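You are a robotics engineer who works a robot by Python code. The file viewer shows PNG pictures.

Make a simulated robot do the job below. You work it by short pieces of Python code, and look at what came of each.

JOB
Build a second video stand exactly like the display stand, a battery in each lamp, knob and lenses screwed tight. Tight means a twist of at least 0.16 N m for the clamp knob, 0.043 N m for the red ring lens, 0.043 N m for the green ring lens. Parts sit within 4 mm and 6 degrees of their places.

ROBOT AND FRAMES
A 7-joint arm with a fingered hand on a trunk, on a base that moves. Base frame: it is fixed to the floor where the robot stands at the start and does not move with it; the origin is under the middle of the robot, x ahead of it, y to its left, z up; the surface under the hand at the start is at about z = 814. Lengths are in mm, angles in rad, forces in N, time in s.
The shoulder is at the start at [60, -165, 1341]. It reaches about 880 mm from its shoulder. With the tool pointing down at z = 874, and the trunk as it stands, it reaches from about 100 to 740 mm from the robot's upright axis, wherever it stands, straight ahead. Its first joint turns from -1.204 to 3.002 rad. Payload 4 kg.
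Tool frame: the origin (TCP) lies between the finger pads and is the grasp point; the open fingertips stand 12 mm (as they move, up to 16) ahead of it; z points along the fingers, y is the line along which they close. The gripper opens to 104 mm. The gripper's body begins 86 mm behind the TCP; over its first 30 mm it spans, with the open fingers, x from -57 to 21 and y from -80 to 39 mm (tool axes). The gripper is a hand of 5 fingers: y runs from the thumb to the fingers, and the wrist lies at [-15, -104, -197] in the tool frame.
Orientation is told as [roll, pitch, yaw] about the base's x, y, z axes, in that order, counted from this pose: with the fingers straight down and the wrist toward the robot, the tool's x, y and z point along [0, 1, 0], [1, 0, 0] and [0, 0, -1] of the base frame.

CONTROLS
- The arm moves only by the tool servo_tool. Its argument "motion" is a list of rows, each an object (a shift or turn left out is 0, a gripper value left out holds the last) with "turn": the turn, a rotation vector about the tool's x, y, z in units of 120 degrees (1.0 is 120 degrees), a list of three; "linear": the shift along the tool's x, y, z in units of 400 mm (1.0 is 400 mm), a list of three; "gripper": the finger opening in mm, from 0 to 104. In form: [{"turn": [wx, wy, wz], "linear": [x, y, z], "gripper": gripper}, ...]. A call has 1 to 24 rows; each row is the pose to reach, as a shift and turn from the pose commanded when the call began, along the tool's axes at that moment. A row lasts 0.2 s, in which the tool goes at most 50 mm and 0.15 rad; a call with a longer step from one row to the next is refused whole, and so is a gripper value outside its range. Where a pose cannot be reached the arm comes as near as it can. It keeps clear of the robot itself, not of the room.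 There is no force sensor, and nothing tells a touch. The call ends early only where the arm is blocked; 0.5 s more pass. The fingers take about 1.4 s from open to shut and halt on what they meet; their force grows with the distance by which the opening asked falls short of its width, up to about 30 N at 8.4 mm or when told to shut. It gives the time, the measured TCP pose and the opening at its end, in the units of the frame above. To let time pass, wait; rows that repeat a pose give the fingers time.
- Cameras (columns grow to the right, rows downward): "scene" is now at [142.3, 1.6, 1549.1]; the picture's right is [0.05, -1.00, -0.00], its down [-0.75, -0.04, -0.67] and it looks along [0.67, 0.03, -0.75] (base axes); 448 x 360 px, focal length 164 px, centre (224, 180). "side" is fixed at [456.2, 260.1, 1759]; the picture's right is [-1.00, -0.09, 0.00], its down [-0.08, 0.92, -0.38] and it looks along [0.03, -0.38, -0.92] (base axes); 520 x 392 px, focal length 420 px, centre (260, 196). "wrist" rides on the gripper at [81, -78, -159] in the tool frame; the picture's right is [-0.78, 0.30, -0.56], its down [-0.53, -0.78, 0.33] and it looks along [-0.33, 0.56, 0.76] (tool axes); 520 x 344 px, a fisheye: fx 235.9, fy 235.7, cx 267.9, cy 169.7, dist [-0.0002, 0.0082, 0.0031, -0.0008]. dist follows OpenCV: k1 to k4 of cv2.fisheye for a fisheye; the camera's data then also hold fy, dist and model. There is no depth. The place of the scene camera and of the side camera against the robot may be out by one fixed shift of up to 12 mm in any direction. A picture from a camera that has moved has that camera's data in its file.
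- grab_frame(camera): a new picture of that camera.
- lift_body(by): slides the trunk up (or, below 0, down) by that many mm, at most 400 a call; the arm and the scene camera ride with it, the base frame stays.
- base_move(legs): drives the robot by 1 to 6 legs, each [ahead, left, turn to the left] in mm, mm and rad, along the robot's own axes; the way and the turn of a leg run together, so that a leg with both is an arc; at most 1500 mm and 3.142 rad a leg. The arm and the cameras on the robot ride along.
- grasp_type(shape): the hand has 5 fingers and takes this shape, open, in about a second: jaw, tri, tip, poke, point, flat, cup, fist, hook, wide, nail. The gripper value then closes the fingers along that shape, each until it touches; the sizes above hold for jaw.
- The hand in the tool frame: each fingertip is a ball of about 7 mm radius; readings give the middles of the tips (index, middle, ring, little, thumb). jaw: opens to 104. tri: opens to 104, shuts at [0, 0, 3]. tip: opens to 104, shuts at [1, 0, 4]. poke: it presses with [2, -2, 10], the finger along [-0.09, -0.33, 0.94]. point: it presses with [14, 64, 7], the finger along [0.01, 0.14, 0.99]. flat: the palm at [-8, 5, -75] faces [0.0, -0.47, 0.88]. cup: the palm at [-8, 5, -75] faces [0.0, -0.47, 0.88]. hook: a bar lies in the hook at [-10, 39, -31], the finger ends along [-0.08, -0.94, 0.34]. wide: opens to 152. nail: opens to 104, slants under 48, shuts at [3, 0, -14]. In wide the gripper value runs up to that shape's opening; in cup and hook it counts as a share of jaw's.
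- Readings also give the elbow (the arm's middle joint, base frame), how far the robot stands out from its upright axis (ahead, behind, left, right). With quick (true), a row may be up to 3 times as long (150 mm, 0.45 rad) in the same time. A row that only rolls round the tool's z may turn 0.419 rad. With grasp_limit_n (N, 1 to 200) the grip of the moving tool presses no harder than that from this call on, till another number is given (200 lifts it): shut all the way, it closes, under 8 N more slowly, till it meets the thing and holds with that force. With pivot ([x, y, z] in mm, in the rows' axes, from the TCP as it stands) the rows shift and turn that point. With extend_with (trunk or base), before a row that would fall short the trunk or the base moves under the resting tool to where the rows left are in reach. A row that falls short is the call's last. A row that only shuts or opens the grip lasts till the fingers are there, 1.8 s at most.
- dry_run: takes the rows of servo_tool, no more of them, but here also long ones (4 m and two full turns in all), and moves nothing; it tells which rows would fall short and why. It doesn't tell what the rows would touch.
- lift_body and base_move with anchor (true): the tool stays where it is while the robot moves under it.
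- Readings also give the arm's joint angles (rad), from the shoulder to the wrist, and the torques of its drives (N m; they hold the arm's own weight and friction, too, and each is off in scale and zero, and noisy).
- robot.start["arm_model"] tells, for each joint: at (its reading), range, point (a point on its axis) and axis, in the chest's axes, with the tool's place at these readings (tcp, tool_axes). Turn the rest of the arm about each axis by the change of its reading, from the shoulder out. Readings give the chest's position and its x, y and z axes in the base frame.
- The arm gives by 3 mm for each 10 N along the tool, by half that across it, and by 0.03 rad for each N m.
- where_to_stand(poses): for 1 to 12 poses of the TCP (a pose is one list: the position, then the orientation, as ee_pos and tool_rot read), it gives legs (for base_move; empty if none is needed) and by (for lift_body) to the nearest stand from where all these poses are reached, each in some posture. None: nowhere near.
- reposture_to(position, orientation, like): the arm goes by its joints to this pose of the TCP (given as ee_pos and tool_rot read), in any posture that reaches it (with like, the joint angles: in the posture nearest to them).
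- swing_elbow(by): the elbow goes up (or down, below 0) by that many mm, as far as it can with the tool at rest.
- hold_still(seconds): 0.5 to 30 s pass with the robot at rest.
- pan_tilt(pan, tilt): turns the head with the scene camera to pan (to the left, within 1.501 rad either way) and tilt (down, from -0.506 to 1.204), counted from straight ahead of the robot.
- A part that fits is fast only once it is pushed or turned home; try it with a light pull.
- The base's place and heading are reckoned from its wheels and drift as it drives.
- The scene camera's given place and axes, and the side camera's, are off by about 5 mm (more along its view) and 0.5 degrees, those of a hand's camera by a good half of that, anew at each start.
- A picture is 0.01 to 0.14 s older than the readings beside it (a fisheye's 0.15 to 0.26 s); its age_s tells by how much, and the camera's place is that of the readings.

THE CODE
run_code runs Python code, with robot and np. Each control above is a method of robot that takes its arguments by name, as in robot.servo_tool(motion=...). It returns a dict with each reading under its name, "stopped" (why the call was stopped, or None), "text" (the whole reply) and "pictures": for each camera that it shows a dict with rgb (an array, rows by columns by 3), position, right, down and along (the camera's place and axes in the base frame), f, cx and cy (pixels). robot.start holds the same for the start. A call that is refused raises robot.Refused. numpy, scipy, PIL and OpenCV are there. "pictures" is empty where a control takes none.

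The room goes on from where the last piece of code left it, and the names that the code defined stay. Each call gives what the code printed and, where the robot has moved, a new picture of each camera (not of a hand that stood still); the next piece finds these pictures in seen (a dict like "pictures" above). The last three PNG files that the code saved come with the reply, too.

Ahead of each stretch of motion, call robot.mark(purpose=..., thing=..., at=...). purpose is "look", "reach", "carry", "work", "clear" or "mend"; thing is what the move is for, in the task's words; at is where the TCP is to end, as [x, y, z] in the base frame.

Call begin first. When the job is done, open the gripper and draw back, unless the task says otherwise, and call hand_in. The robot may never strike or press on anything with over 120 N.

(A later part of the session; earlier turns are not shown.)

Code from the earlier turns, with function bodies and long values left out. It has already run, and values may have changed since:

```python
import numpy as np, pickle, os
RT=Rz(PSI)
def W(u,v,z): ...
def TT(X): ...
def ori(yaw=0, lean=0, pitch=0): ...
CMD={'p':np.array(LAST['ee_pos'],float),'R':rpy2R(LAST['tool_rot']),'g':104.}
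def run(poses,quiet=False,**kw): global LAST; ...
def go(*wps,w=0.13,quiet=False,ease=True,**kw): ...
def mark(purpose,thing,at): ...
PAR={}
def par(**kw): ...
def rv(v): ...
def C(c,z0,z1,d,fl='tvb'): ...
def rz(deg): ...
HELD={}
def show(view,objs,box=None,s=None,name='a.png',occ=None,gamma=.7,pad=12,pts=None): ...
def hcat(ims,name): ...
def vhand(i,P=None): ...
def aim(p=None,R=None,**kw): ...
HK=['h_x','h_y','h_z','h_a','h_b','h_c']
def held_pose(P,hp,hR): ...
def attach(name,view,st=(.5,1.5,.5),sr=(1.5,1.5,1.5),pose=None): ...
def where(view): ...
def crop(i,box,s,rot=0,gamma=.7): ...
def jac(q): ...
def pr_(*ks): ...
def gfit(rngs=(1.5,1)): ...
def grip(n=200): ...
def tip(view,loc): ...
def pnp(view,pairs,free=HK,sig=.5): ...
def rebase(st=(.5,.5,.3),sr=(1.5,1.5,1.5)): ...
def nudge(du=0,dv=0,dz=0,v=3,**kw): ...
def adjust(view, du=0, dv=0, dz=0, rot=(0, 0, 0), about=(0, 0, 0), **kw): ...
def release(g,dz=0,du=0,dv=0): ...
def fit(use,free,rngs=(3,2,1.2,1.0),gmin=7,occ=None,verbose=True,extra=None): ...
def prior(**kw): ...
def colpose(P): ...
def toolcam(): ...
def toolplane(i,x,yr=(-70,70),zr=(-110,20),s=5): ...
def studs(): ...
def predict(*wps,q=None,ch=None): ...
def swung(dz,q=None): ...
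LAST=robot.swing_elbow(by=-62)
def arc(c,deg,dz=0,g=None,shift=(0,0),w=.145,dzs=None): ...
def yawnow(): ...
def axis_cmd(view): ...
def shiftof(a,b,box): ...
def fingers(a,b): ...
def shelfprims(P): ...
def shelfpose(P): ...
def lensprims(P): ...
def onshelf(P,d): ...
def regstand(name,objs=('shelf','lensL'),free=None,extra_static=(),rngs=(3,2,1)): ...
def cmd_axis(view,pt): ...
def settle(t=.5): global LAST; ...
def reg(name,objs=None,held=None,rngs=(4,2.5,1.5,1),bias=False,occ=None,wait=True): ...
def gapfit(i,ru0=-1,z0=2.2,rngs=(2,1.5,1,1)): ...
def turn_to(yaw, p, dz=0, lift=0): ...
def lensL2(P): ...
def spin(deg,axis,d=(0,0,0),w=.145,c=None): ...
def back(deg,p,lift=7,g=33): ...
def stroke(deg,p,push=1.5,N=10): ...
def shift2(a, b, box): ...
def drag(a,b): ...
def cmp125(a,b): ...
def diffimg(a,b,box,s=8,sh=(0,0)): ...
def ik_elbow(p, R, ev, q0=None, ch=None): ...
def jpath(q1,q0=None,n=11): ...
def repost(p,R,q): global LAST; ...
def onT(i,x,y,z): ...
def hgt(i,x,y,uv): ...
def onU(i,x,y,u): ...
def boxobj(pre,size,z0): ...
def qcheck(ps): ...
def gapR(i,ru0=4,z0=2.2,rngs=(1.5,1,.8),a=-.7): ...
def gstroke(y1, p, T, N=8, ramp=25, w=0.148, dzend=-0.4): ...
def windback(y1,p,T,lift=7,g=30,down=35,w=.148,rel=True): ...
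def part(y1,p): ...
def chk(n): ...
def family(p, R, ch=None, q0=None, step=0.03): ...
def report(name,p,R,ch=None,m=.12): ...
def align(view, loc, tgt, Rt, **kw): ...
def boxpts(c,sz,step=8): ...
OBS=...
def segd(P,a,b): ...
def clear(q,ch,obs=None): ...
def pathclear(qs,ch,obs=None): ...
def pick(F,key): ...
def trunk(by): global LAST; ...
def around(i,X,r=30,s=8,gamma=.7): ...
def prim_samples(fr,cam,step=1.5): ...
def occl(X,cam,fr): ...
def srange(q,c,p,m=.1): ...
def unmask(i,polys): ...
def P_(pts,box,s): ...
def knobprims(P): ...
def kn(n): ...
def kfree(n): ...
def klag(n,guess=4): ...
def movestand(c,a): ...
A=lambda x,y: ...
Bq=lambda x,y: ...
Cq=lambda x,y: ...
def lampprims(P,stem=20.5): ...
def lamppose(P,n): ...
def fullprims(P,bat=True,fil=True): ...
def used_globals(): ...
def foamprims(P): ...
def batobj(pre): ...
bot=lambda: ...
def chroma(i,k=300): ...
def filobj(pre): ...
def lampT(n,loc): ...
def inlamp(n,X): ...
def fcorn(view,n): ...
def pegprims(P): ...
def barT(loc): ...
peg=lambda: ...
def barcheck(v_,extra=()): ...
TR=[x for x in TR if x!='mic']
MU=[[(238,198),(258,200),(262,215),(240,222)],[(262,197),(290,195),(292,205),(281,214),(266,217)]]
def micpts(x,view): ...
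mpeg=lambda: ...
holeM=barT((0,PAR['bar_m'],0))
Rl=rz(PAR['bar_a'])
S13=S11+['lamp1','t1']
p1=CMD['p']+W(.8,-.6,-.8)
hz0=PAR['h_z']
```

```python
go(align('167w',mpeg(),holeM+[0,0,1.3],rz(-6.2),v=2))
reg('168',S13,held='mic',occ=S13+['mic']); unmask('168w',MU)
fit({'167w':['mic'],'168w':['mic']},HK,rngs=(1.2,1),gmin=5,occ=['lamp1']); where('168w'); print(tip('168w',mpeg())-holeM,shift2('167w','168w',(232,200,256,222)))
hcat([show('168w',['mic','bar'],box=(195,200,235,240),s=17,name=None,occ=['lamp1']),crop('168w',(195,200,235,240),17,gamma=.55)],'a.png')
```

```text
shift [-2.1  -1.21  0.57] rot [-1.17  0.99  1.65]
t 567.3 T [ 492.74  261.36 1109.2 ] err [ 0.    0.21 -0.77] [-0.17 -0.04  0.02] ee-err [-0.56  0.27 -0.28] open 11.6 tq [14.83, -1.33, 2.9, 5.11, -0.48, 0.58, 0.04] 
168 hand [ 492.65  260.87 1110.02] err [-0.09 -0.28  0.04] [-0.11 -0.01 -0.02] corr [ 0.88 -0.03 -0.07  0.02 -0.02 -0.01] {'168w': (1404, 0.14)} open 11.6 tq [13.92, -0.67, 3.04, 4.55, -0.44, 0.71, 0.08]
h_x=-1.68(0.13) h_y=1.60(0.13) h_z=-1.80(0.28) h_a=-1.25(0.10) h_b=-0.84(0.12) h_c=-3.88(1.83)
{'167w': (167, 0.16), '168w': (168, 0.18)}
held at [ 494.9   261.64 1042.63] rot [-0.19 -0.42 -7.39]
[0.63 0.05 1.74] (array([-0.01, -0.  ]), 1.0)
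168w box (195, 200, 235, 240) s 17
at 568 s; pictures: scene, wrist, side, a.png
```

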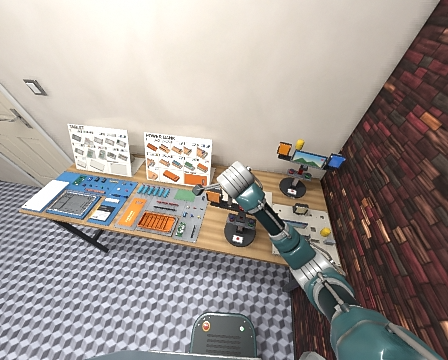

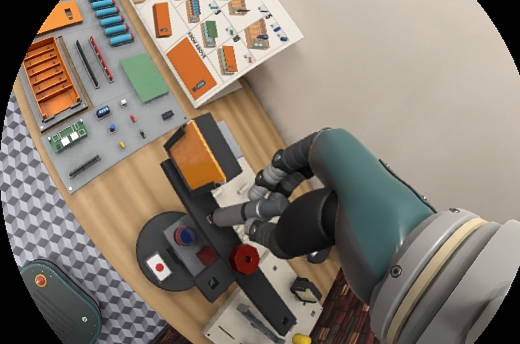

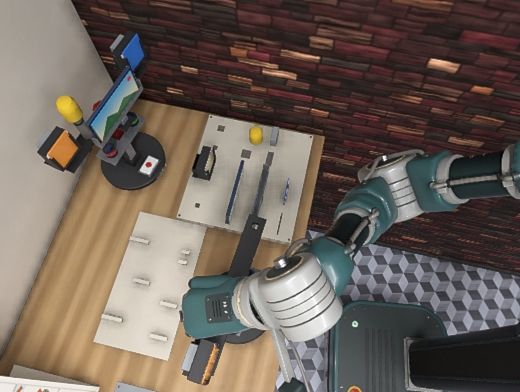

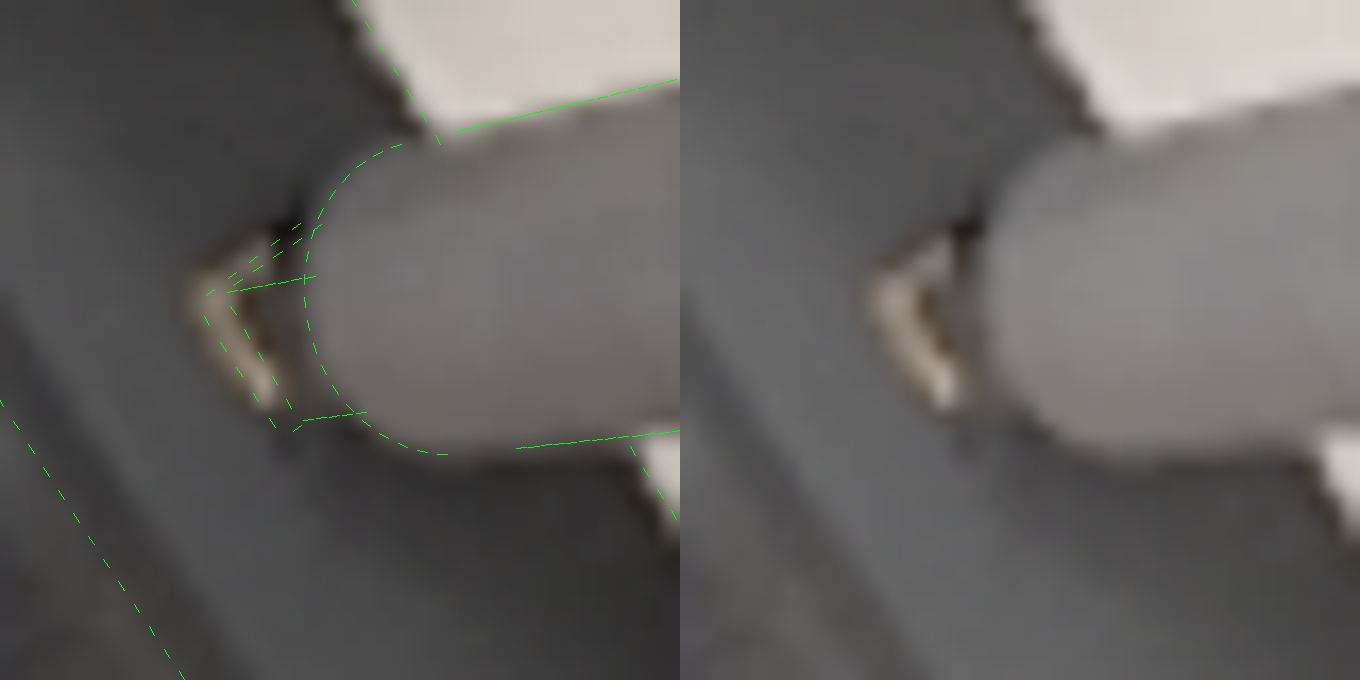

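```python
mark('carry','microphone',W(493,261,1090))
p1=CMD['p']+W(-.6,0,-.5)
go(dict(p=p1,R=rv(RT@np.radians([0,0,1]))@CMD['R'],v=1.2),dict(p=p1-[0,0,2.7],v=1.2))
reg('169',S13,held='mic',occ=S13+['mic']); unmask('169w',MU)
print(tip('169w',mpeg())-holeM,shift2('168w','169w',(232,200,256,222)),shift2('168w','169w',(270,196,288,212)))
hcat([show('169w',['mic','bar'],box=(195,200,235,240),s=17,name=None,occ=['lamp1']),crop('169w',(195,200,235,240),17,gamma=.55)],'a.png')
```

```text
t 568.7 T [ 491.98  261.25 1106.92] err [-0.16  0.11  0.15] [-0.03  0.02 -0.05] ee-err [ 0.32  0.41 -0.98] open 11.1 tq [13.82, -1.33, 3.06, 5.2, -0.34, 0.66, 0.09] 
169 hand [ 492.2   260.86 1106.31] err [ 0.06 -0.29 -0.47] [-0.05  0.02 -0.07] corr [ 0.35  0.46  0.16 -0.01 -0.06 -0.01] {'169w': (1425, 0.16)} open 11.3 tq [13.8, -1.06, 2.65, 5.21, -0.28, 0.61, 0.08]
[ 0.11  0.16 -1.97] (array([0.21, 0.18]), 0.99) (array([-0.44, -0.05]), 0.97)
169w box (195, 200, 235, 240) s 17
at 569 s; pictures: scene, wrist, side, a.png
```

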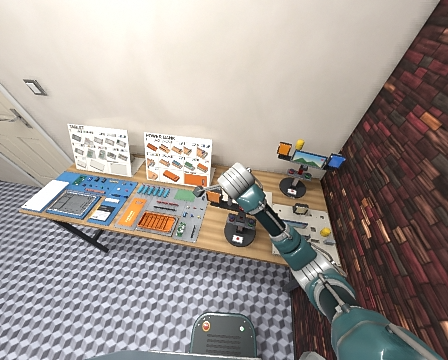

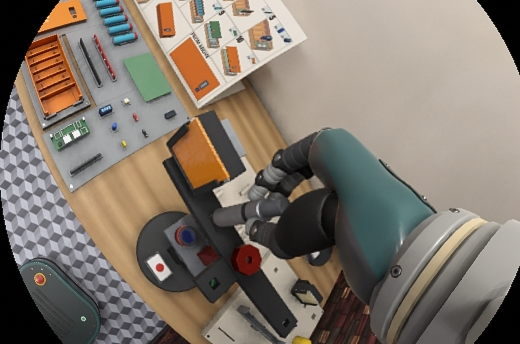

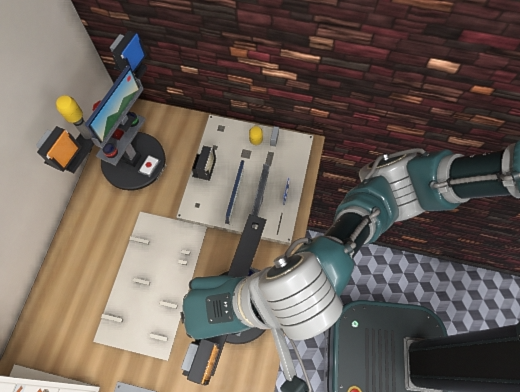

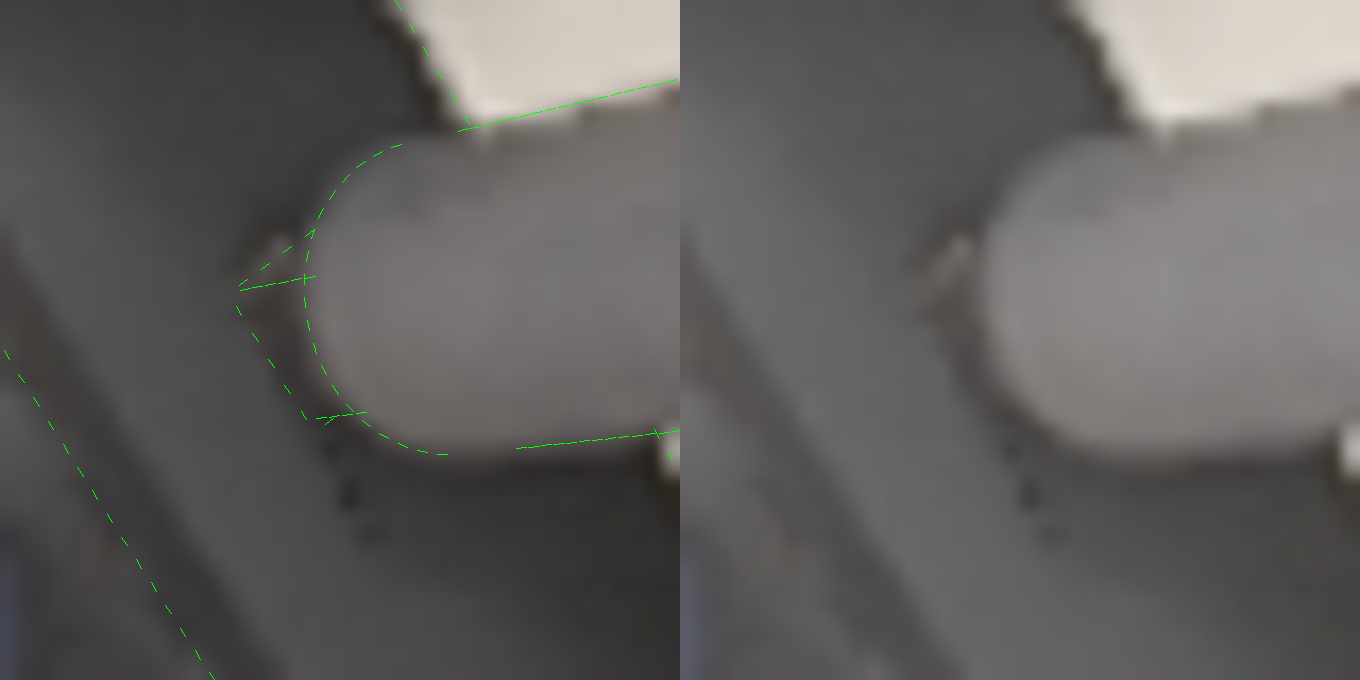

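```python
go(dict(p=CMD['p']+W(0,0,-14.5),v=5)); print(LAST['joint torques'])
mark('work','microphone',CMD['p']-[0,0,4])
nudge(dz=-4,v=2)
reg('170',S13,held='mic',occ=S13+['mic']); unmask('170w',MU)
print(tip('170w',(0,0,0))-holeM,shift2('169w','170w',(232,200,256,222)),shift2('169w','170w',(270,196,288,212)))
hcat([show('170w',['mic','bar'],box=(195,180,300,250),s=8,name=None,occ=['lamp1']),crop('170w',(195,200,235,240),14,gamma=.55)],'a.png')
```

```text
t 570.2 T [ 490.98  260.01 1091.84] err [-1.15 -1.14 -0.44] [ 0.01 -0.02 -0.16] ee-err [-0.35 -0.59  0.62] open 11.0 tq [13.7, -0.61, 2.78, 5.18, -0.33, 0.6, 0.07] 
[13.7, -0.61, 2.78, 5.18, -0.33, 0.6, 0.07]
t 571.0 T [ 491.78  260.82 1089.79] err [-0.35 -0.32  1.51] [ 0.05 -0.02 -0.17] ee-err [1.49 0.77 0.92] open 13.3 tq [11.42, 0.01, 2.21, 3.85, -0.21, 0.34, 0.08] 
170 hand [ 492.62  261.48 1089.82] err [0.48 0.34 1.55] [ 0.08 -0.02 -0.06] corr [ 0.31 -0.02 -0.29  0.05 -0.08 -0.05] {'170w': (1424, 0.16)} open 13.3 tq [11.99, -0.21, 2.35, 3.61, -0.12, 0.21, 0.05]
[ 0.46  0.98 -1.56] (array([ 0.48, -0.03]), 0.97) (array([ 0.74, -0.13]), 0.97)
170w box (195, 180, 300, 250) s 8
at 572 s; pictures: scene, wrist, side, a.png
```

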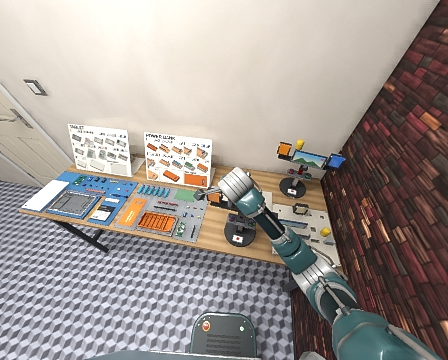

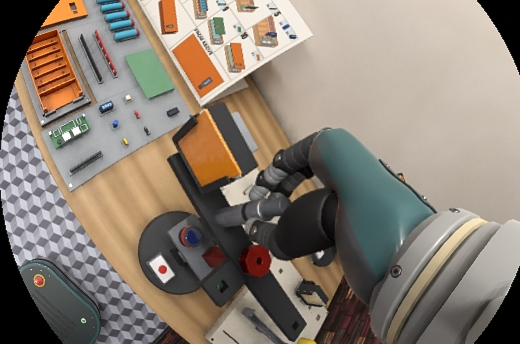

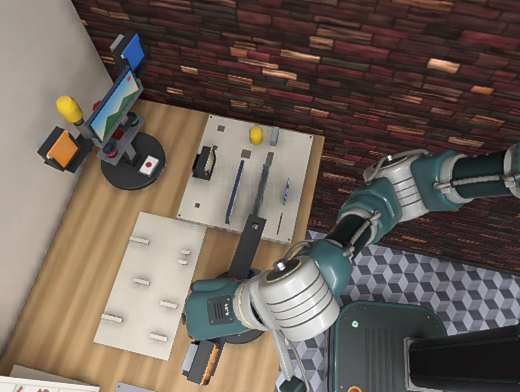

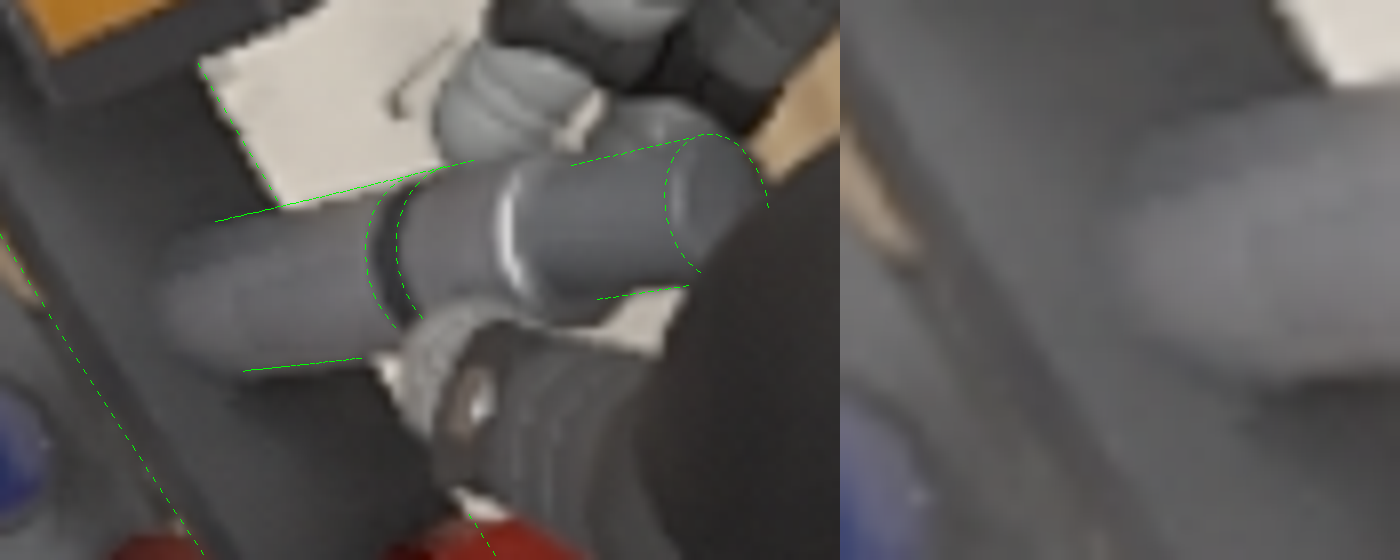

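```python
nudge(dz=-1.3,v=2)
nudge(dz=7.3,v=3)
reg('171',S13,held='mic',occ=S13+['mic']); unmask('171w',MU)
print(tip('171w',(0,0,0))-holeM,shift2('169w','171w',(232,200,256,222)),shift2('169w','171w',(270,196,288,212)))
hcat([show('171w',['mic','bar'],box=(195,180,300,250),s=8,name=None,occ=['lamp1']),crop('171w',(195,200,235,240),14,gamma=.55)],'a.png')
```

```text
t 571.9 T [ 491.87  260.77 1089.62] err [-0.27 -0.38  2.65] [ 0.08 -0.05 -0.18] ee-err [1.59 0.78 2.12] open 13.3 tq [11.52, -0.47, 2.06, 3.17, -0.18, 0.25, 0.04] 
t 572.7 T [ 492.3   260.67 1091.06] err [ 0.17 -0.48 -3.22] [-0.19  0.15 -0.04] ee-err [ 0.54 -1.18 -3.58] open 12.7 tq [17.01, -2.05, 4.37, 6.66, -0.71, 0.94, 0.02] 
171 hand [ 492.57  261.43 1091.17] err [ 0.44  0.29 -3.1 ] [-0.24  0.19  0.05] corr [-0.48 -0.98 -0.18 -0.02 -0.02 -0.23] {'171w': (1435, 0.19)} open 12.6 tq [17.11, -1.99, 4.24, 7.37, -0.92, 1.33, 0.11]
[ 0.17  0.56 -0.22] (array([-0.13,  0.21]), 0.99) (array([0.29, 0.29]), 0.97)
171w box (195, 180, 300, 250) s 8
at 573 s; pictures: scene, wrist, side, a.png
```

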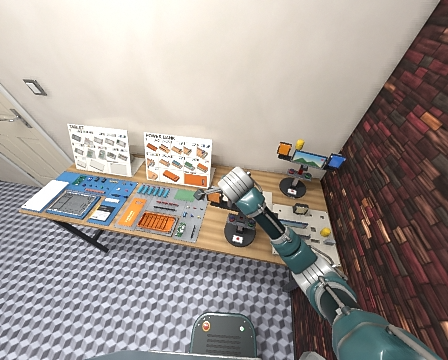

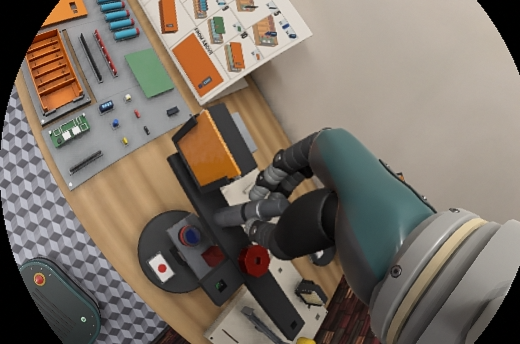

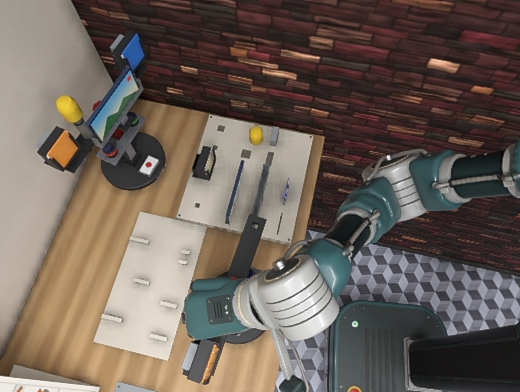

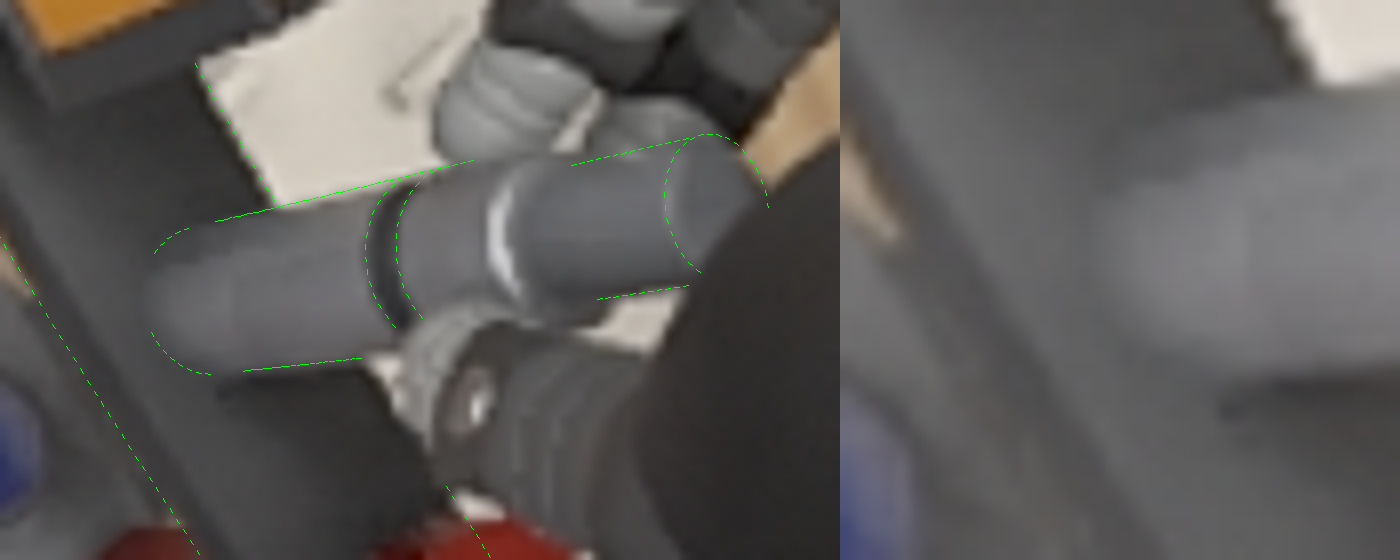

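```python
mark('clear','microphone',CMD['p']+[0,0,45])
release(30,dz=-2.8)
HELD.clear()
par(m_u=(494.5,1),m_v=(261.7,1),m_z=(1023.9,.3),m_a=(-5,.01),m_ru=(0,.7),m_rv=(0,.7))
reg('172',S13,occ=S13+['mic']); unmask('172w',MU[1:])
MK=['m_u','m_v','m_ru','m_rv','m_z']
fit({'172w':['mic']},MK,rngs=(2,1.2,1),gmin=5,occ=['lamp1'])
show('172w',['mic','bar'],box=(195,170,305,255),s=9,name='a.png',occ=['lamp1'])
OBS['mic']=boxpts((494.5,261.6,1070),(20,20,96))
ch=np.array(LAST['chest position'])
for yw,ln in[(-15,8),(-15,12),(-5,10)]:
  for y2 in(30,60,85):
    Rf=ori(yw,ln); pf=W(545.6,-204.3,854)
    wps=[dict(p=CMD['p']+W(0,0,52),v=20,b=15),dict(p=W(590,110,1110),b=60),dict(p=W(565,-160,950),R=Rf,g=41,b=35),dict(p=pf+W(0,0,32),v=25)]
    wps2=wps+[dict(p=pf),dict(p=pf+W(0,0,60),b=20),dict(p=W(600,40,1100),b=60),dict(p=W(520,240,1175),R=ori(y2,ln),b=30),dict(p=W(494.4,261.5,1155)),dict(p=W(494.4,261.5,1128))]
    print(yw,ln,y2); qs=predict(*wps2)
pathclear(qs,ch)
```

```text
172 hand [ 492.78  260.74 1091.51] err [ 0.64 -0.4   0.03] [ 0.    0.03 -0.02] corr [ 0.32 -0.06 -0.06  0.03 -0.04 -0.01] {'172w': (1375, 0.17)} open 28.1 tq [13.68, -1.29, 2.91, 4.69, -0.36, 0.62, 0.09]
m_u=494.50(0.34) m_v=261.90(0.24) m_ru=-0.42(0.21) m_rv=-0.43(0.31) m_z=1023.83(0.28)
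{'172w': (187, 0.18)}
172w box (195, 170, 305, 255) s 9
-15 8 30
end q [ 0.57  0.25 -0.64  2.01  0.25 -1.71  0.32] elbow [ 263.32   -1.5  1136.62] min elbow v -168.0 min wrist v -165.0 limit margins [1.22 0.63 1.86 0.49 2.42 0.22 2.4 ]
-15 8 60
end q [ 0.59  0.35 -0.57  1.96  0.67 -1.54 -0.14] elbow [ 269.36  -36.35 1149.46] min elbow v -168.0 min wrist v -165.0 limit margins [1.22 0.63 1.86 0.49 2.13 0.22 2.4 ]
-15 8 85
end q [ 0.65  0.39 -0.56  1.83  1.01 -1.52 -0.58] elbow [ 284.73  -46.69 1166.1 ] min elbow v -167.0 min wrist v -165.0 limit margins [1.23 0.63 1.86 0.49 1.8  0.22 2.4 ]
-15 12 30
end q [ 0.57  0.23 -0.68  2.01  0.18 -1.74  0.31] elbow [ 265.31    3.59 1137.3 ] min elbow v -167.0 min wrist v -152.0 limit margins [1.24 0.62 1.86 0.49 2.42 0.2  2.42]
-15 12 60
end q [ 0.58  0.35 -0.6   1.99  0.6  -1.54 -0.14] elbow [ 267.58  -36.88 1148.22] min elbow v -167.0 min wrist v -152.0 limit margins [1.24 0.63 1.86 0.49 2.19 0.22 2.42]
-15 12 85
end q [ 0.64  0.41 -0.57  1.88  0.96 -1.49 -0.59] elbow [ 279.98  -52.95 1164.22] min elbow v -166.0 min wrist v -152.0 limit margins [1.24 0.63 1.86 0.49 1.84 0.22 2.42]
-5 10 30
end q [ 0.58  0.25 -0.67  2.01  0.22 -1.72  0.33] elbow [ 266.51   -1.91 1139.07] min elbow v -181.0 min wrist v -176.0 limit margins [1.21 0.63 1.86 0.49 2.42 0.21 2.52]
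-5 10 60
end q [ 0.59  0.36 -0.6   1.98  0.64 -1.53 -0.13] elbow [ 270.24  -39.81 1151.26] min elbow v -179.0 min wrist v -176.0 limit margins [1.21 0.63 1.86 0.49 2.15 0.22 2.54]
-5 10 85
end q [ 0.65  0.41 -0.58  1.86  0.99 -1.49 -0.58] elbow [ 283.7   -52.76 1167.51] min elbow v -180.0 min wrist v -176.0 limit margins [1.21 0.63 1.86 0.49 1.81 0.22 2.42]
clearance upper,fore,wrist,hand,cam [176. 161. 150.  46.  94.] at [ 1  0  0  0 12] of 42
at 574 s; pictures: scene, wrist, side, a.png
```

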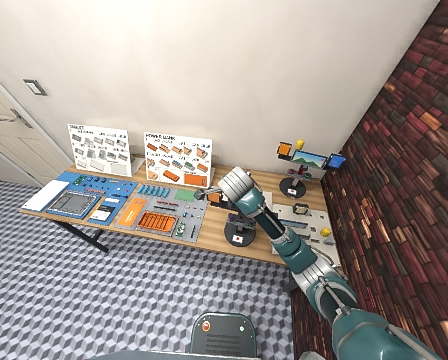

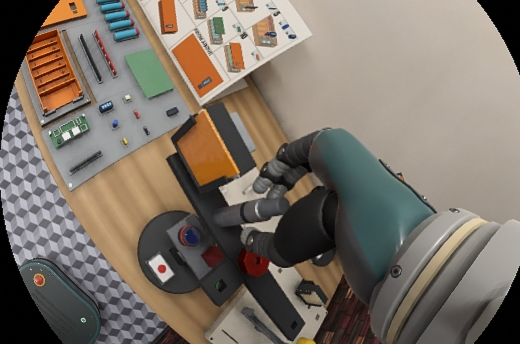

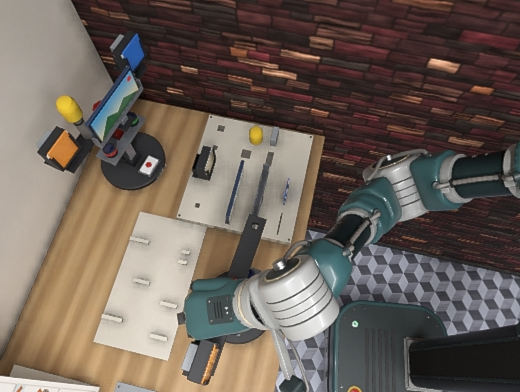

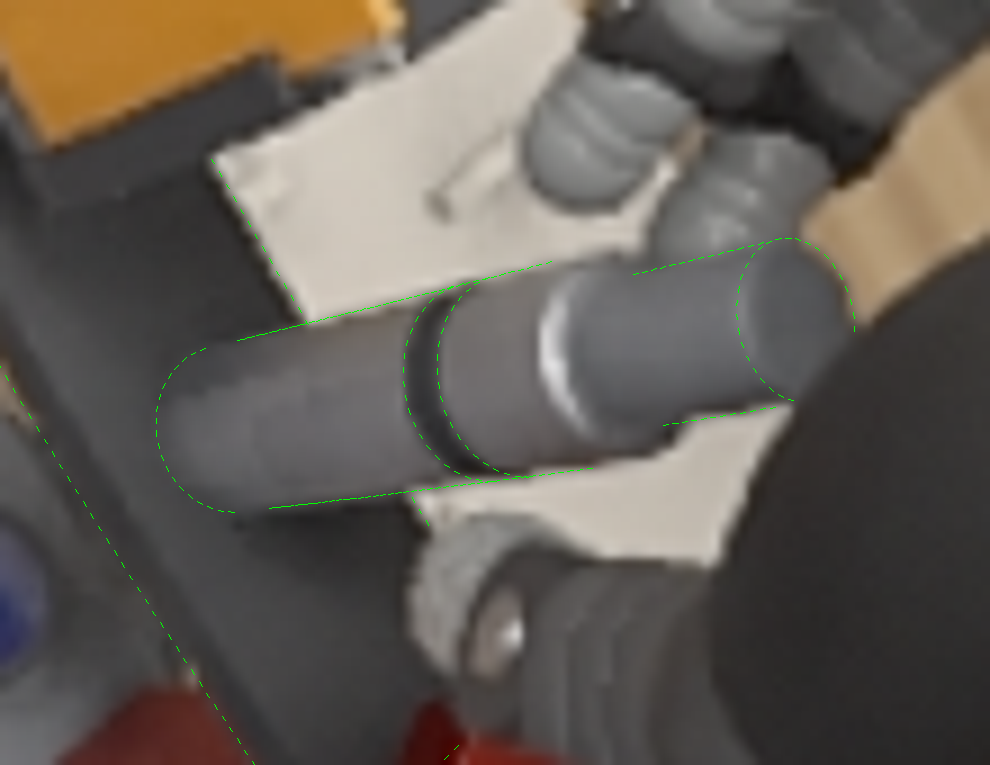

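```python
for yw,ln in[(10,10),(15,14),(20,16)]:
    Rf=ori(yw,ln); pf=W(545.6,-204.3,854)
    wps=[dict(p=CMD['p']+W(0,0,52),v=20,b=15),dict(p=W(590,110,1110),b=60),dict(p=W(565,-160,950),R=Rf,g=41,b=35),dict(p=pf+W(0,0,32),v=25)]
    wps2=wps+[dict(p=pf),dict(p=pf+W(0,0,60),b=20),dict(p=W(600,40,1100),b=60),dict(p=W(520,240,1168),R=ori(yw-5,ln),b=30),dict(p=W(494.4,261.5,1155)),dict(p=W(494.4,261.5,1128))]
    print(yw,ln); qs=predict(*wps2)
print(hgt('69w',232+245/7,95+118/7,(545.6,-204.3)))
hcat([show('160w',['foam'],s=12,name=None),show('128w',['foam'],s=12,name=None)],'a.png')
```

```text
10 10
end q [ 0.62  0.15 -0.74  1.94 -0.04 -1.93  0.67] elbow [ 273.96   35.35 1141.11] min elbow v -199.0 min wrist v -203.0 limit margins [1.2  0.54 1.82 0.49 2.08 0.02 2.33]
15 14
end q [ 0.62  0.15 -0.77  1.94 -0.04 -1.92  0.58] elbow [ 275.99   34.63 1142.74] min elbow v -205.0 min wrist v -199.0 limit margins [1.19 0.54 1.8  0.49 2.09 0.03 2.42]
20 16
end q [ 0.63  0.17 -0.78  1.95 -0.02 -1.89  0.51] elbow [ 276.62   28.71 1143.51] min elbow v -211.0 min wrist v -202.0 limit margins [1.18 0.56 1.79 0.49 2.01 0.06 2.49]
[ 553.1 -191.8  862.3]
160w box (138, 274, 203, 334) s 12
128w box (235, 178, 301, 231) s 12
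at 574 s; pictures: a.png
```

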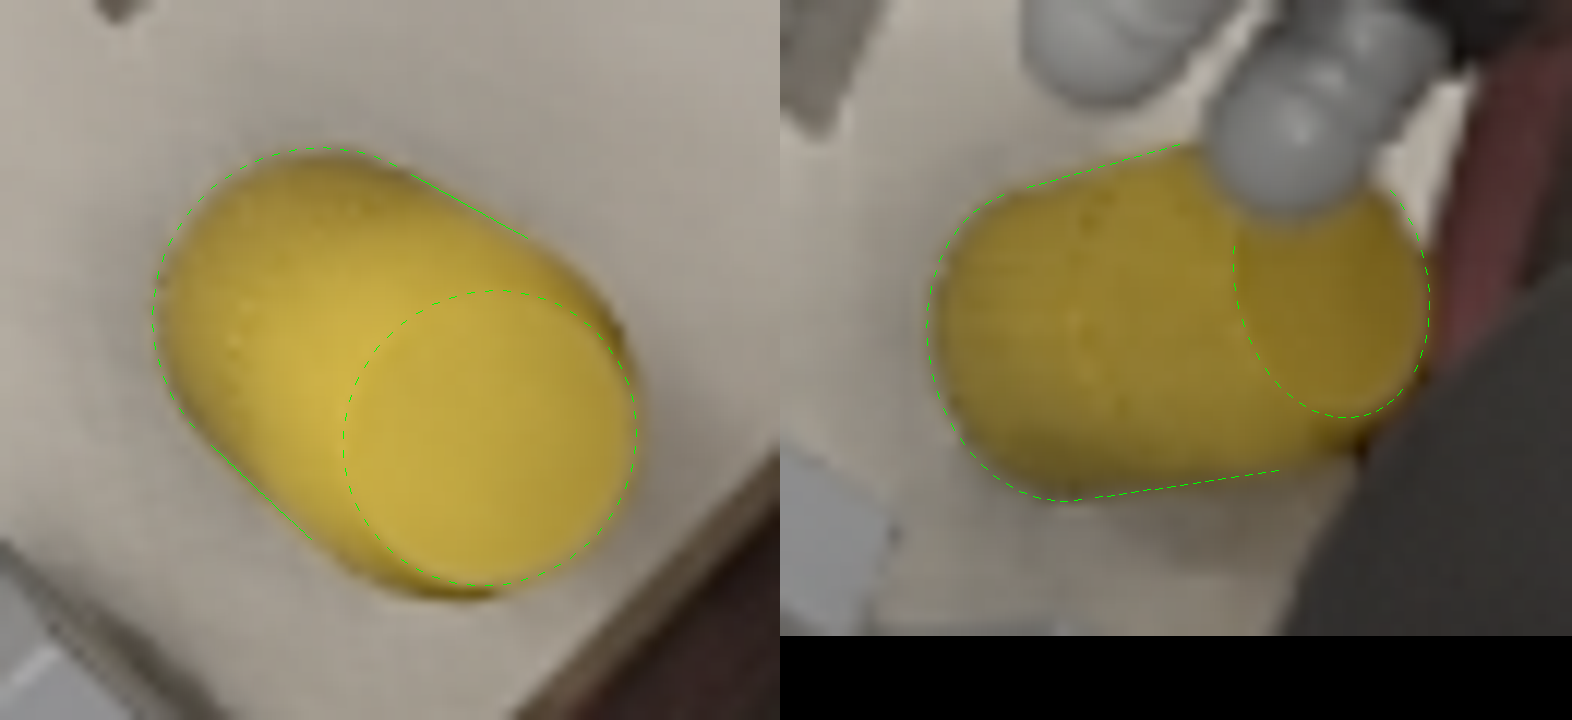

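```python
def foamprims(P): return [C((0,0),0,P.fm_h1,P.fm_D,'vb'),C((0,0),P.fm_H-.2,P.fm_H,P.fm_d,'t'),C((0,0),P.fm_h1-.2,P.fm_h1,P.fm_D,'ts')]
par(fm_h1=(38.7,1.5))
Rf=ori(-15,8); pf=W(545.6,-204.3,855)
mark('reach','foam',pf)
go(dict(p=CMD['p']+W(0,0,52),v=20,b=15),dict(p=W(590,110,1110),b=60),dict(p=W(565,-160,950),R=Rf,g=42,b=35),dict(p=pf+W(0,0,34),v=25))
TR6=['t1','lamp2','dbase','bat2','filB']
reg('173',TR6,occ=TR,bias=True); print(TT(LAST['elbow']))
fit({v_:['foam'] for v_ in('173w','160w','161w','128w','69w','10w','164s','145w')},['fm_u','fm_v','fm_D','fm_d','fm_H','fm_h1'],rngs=(1.5,1),gmin=5,occ=TR)
show('173w',TR6+['foam'],box=(0,0,520,344),s=2,name='b.png')
show('173w',['foam','bat2'],box=(190,160,300,270),s=9,name='a.png');
```

```text
t 578.9 T [ 544.86 -204.48  887.82] err [-0.74 -0.18 -1.18] [0.09 0.19 0.1 ] ee-err [ 0.02 -1.05 -1.5 ] open 39.7 tq [10.21, 10.99, 3.78, 4.83, -0.23, 0.64, 0.03] 
173 hand [ 545.07 -205.03  887.9 ] err [-0.53 -0.73 -1.1 ] [0.03 0.12 0.13] corr [ 0.05  0.29 -0.36  0.02  0.03  0.01] {'173w': (1084, 0.17)} open 39.7 tq [9.79, 11.57, 4.0, 5.09, -0.18, 0.66, 0.05]
[ 130.24 -163.13 1142.7 ]
fm_u=545.60(0.05) fm_v=-204.35(0.09) fm_D=33.78(0.11) fm_d=25.92(0.12) fm_H=42.70(0.14) fm_h1=36.04(0.24)
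{'173w': (161, 0.32), '160w': (145, 0.23), '161w': (160, 0.21), '128w': (87, 0.19), '69w': (129, 0.2), '10w': (121, 0.2), '164s': (64, 0.22), '145w': (90, 0.15)}
173w box (0, 0, 520, 344) s 2
173w box (190, 160, 300, 270) s 9
at 579 s; pictures: scene, wrist, side, b.png, a.png
```

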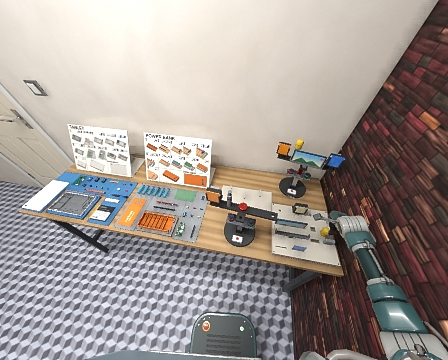

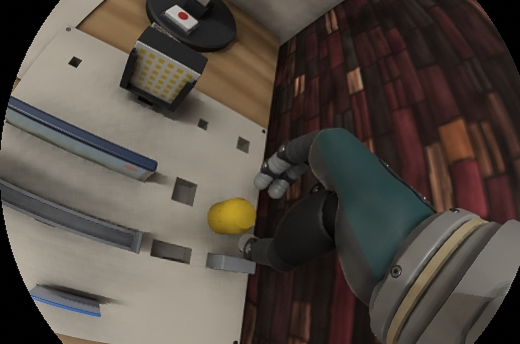

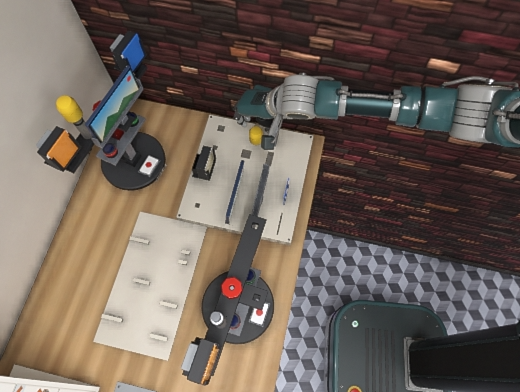

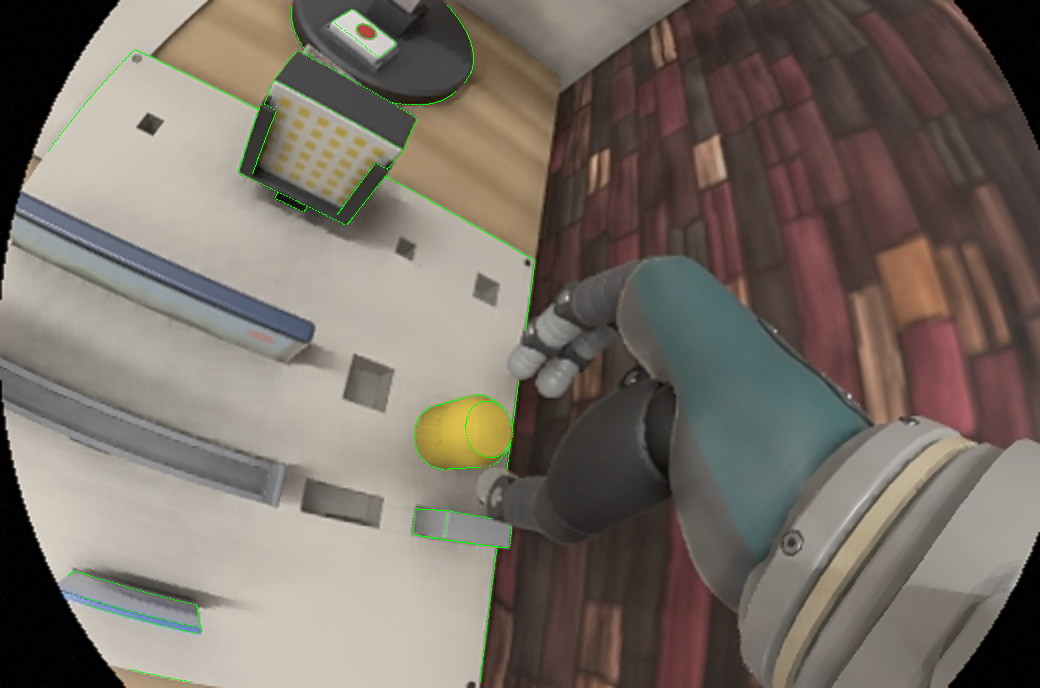

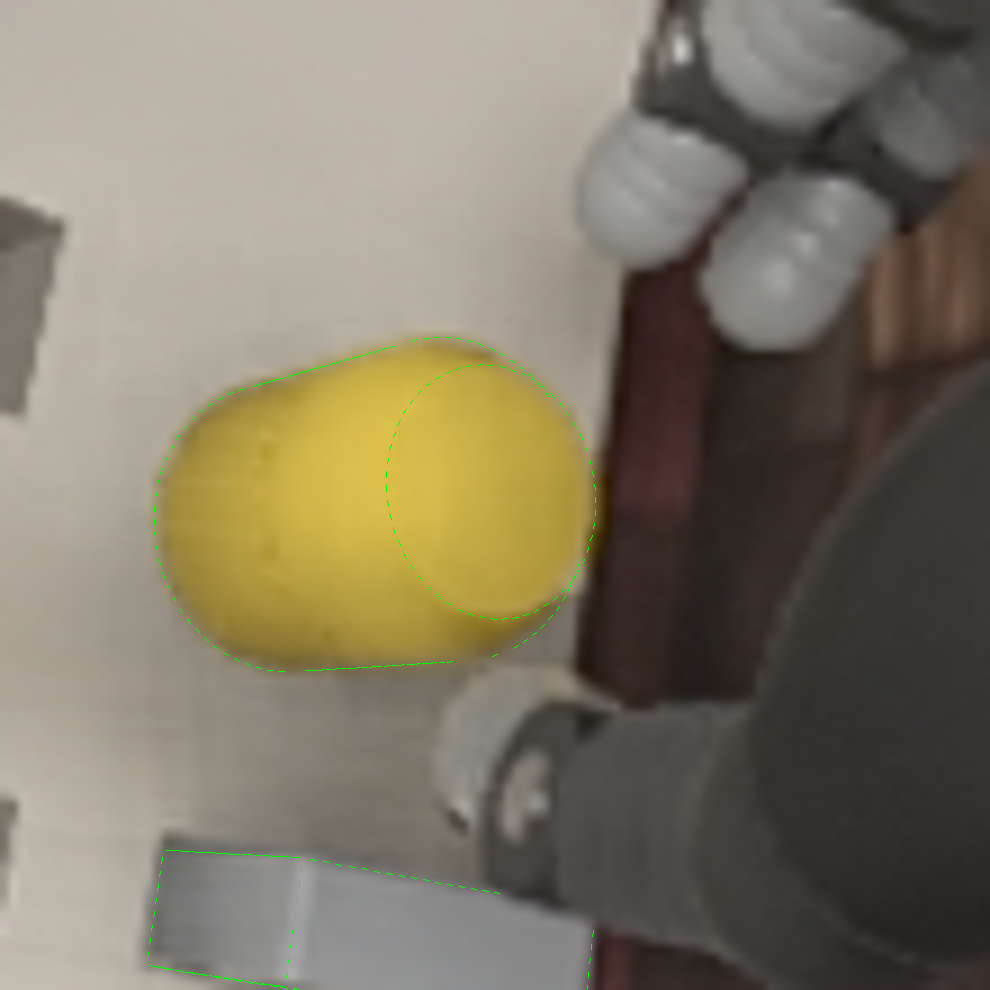

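```python
go(aim(W(545.1,-203.7,854.3),Rf,v=12))
reg('174',TR6,occ=TR); print(LAST['fingertips'])
h_,Rh_=vhand('174w'); print('foam axis in tool',Rh_.T@(W(545.6,-204.35,851)-h_))
show('174w',['foam','bat2'],box=(200,150,310,270),s=8,name='a.png');
```

```text
t 580.6 T [ 543.8  -204.02  854.72] err [-1.83 -1.05 -0.69] [0.04 0.28 0.26] ee-err [-0.    1.25 -1.1 ] open 39.7 tq [10.2, 10.52, 3.55, 5.16, -0.23, 0.61, 0.09] 
174 hand [ 545.41 -202.51  854.55] err [-0.21  0.47 -0.85] [0.08 0.23 0.25] corr [-0.03 -0.47  0.08  0.   -0.02  0.05] {'174w': (846, 0.19)} open 39.7 tq [9.99, 10.79, 3.65, 5.18, -0.14, 0.65, 0.11]
[[9.4, 27.8, 3.5], [-8.1, 28.0, 3.6], [-25.0, -7.1, -55.0], [-36.0, -8.4, -62.0], [-0.2, -29.1, 3.3]]
foam axis in tool [-1.22  0.66  3.76]
174w box (200, 150, 310, 270) s 8
at 581 s; pictures: scene, wrist, side, a.png
```

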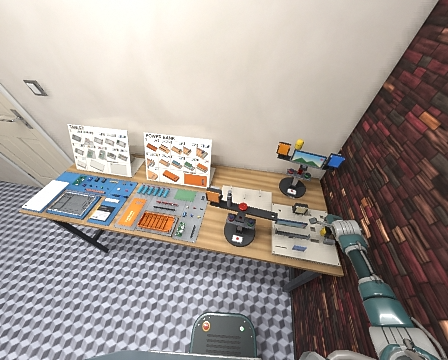

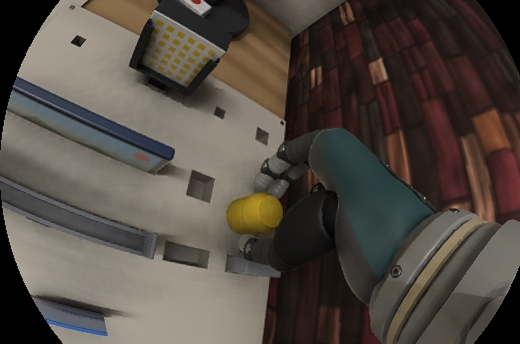

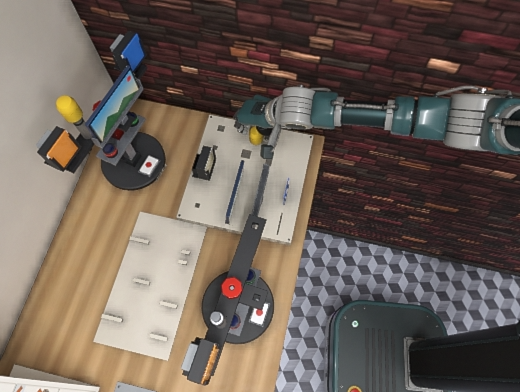

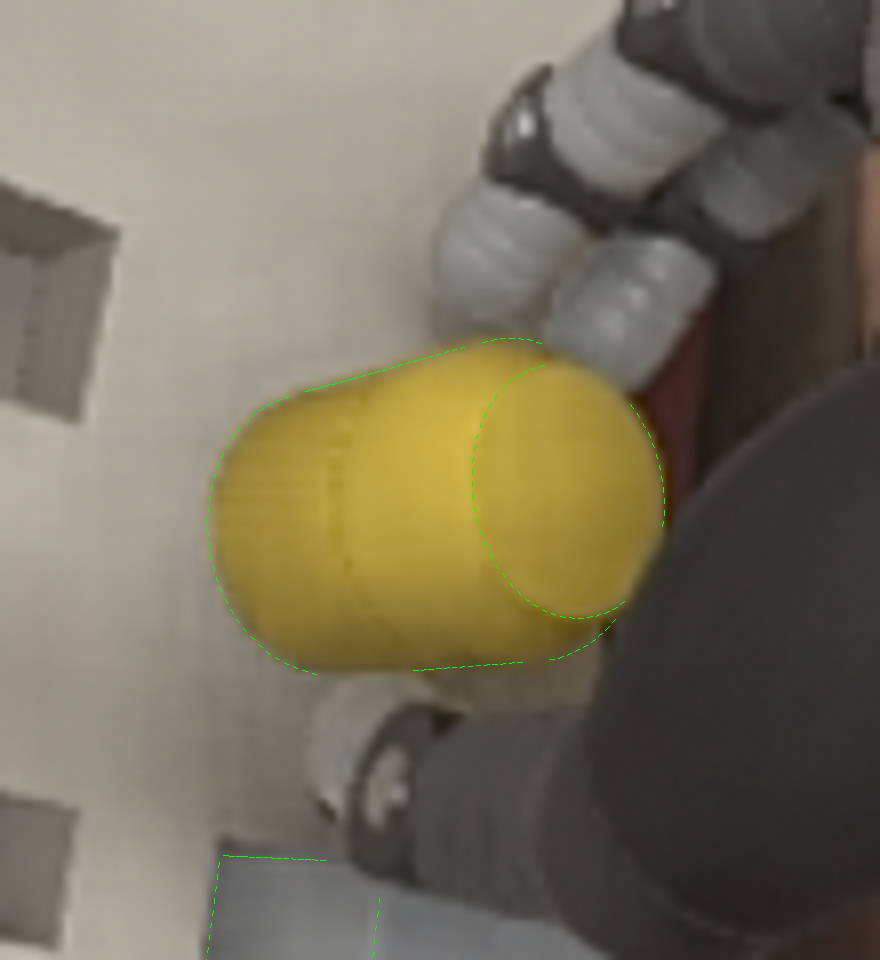

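```python
CMD['g']=float(LAST['opening'])
run([(CMD['p']+W(-.3,-1.3,0),CMD['R'],0.)],grasp_limit_n=14); print(LAST['fingertips'])
reg('175',TR6,occ=TR)
FK=['fm_u','fm_v','fm_ru','fm_rv']; par(fm_u=(PAR['fm_u'],2),fm_v=(PAR['fm_v'],2),fm_ru=(0,1),fm_rv=(0,1))
fit({'175w':['foam']},FK,rngs=(2.5,1.5,1),gmin=5)
attach('foam','175w',st=(1,1,1),sr=(2,2,.01))
mark('carry','foam',W(494.4,261.5,1130))
go(dict(p=CMD['p']+W(0,0,22),v=8),dict(p=CMD['p']+W(0,8,50),v=20))
TR=[x for x in TR if x!='foam']
reg('176',TR6,held='foam',occ=TR+['foam']); chroma('176w'); chroma('176s')
fit({'176w':['foam'],'176wk':['foam'],'176sk':['foam']},HK,rngs=(3,2,1.2,1),gmin=5); where('176w')
hcat([show('176w',['foam'],box=(205,175,300,250),s=8,name=None),show('176s',['foam'],s=14,name=None)],'a.png')
```

```text
t 581.7 T [ 545.34 -203.38  854.68] err [ 0.02  0.9  -0.73] [0.11 0.16 0.26] ee-err [ 1.16 -0.05 -0.  ] open 27.6 tq [10.09, 11.44, 3.55, 5.12, -0.16, 0.57, 0.05] 
[[9.7, 20.1, 4.7], [-8.0, 20.8, 3.8], [-25.0, -7.1, -55.0], [-36.0, -8.4, -62.0], [0.1, -23.6, 3.3]]
175 hand [ 545.31 -204.06  854.73] err [-0.01  0.22 -0.67] [0.08 0.27 0.25] corr [-0.19  0.44  0.17 -0.07 -0.02 -0.02] {'175w': (862, 0.17)} open 26.4 tq [9.49, 11.08, 3.51, 4.88, -0.15, 0.66, 0.06]
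fm_u=543.40(0.16) fm_v=-203.97(0.18) fm_ru=-0.30(0.35) fm_rv=-0.23(0.30)
{'175w': (108, 0.15)}
in hand [ 4.08 -1.78 31.93]
t 583.7 T [ 543.95 -195.64  904.44] err [-1.38  0.63 -0.97] [-0.    0.24  0.26] ee-err [-2.05 -0.11 -0.8 ] open 25.9 tq [9.8, 11.73, 4.27, 4.81, -0.16, 0.73, 0.02] 
176 hand [ 544.04 -196.07  904.48] err [-1.29  0.2  -0.93] [0.04 0.2  0.28] corr [-0.17 -0.32 -0.03  0.03  0.    0.04] {'176w': (1140, 0.18)} open 25.9 tq [9.51, 11.49, 4.23, 5.06, -0.22, 0.64, 0.07]
h_x=-1.63(0.18) h_y=0.60(0.23) h_z=-0.56(0.50) h_a=-2.45(0.37) h_b=0.99(0.22) h_c=0.00(0.01)
{'176w': (85, 0.15), '176wk': (70, 0.13), '176sk': (49, 0.31)}
held at [ 542.36 -197.64  873.07] rot [-2.78  0.69  0.02]
176w box (205, 175, 300, 250) s 8
176s box (236, 105, 275, 149) s 14
at 584 s; pictures: scene, wrist, side, a.png
```

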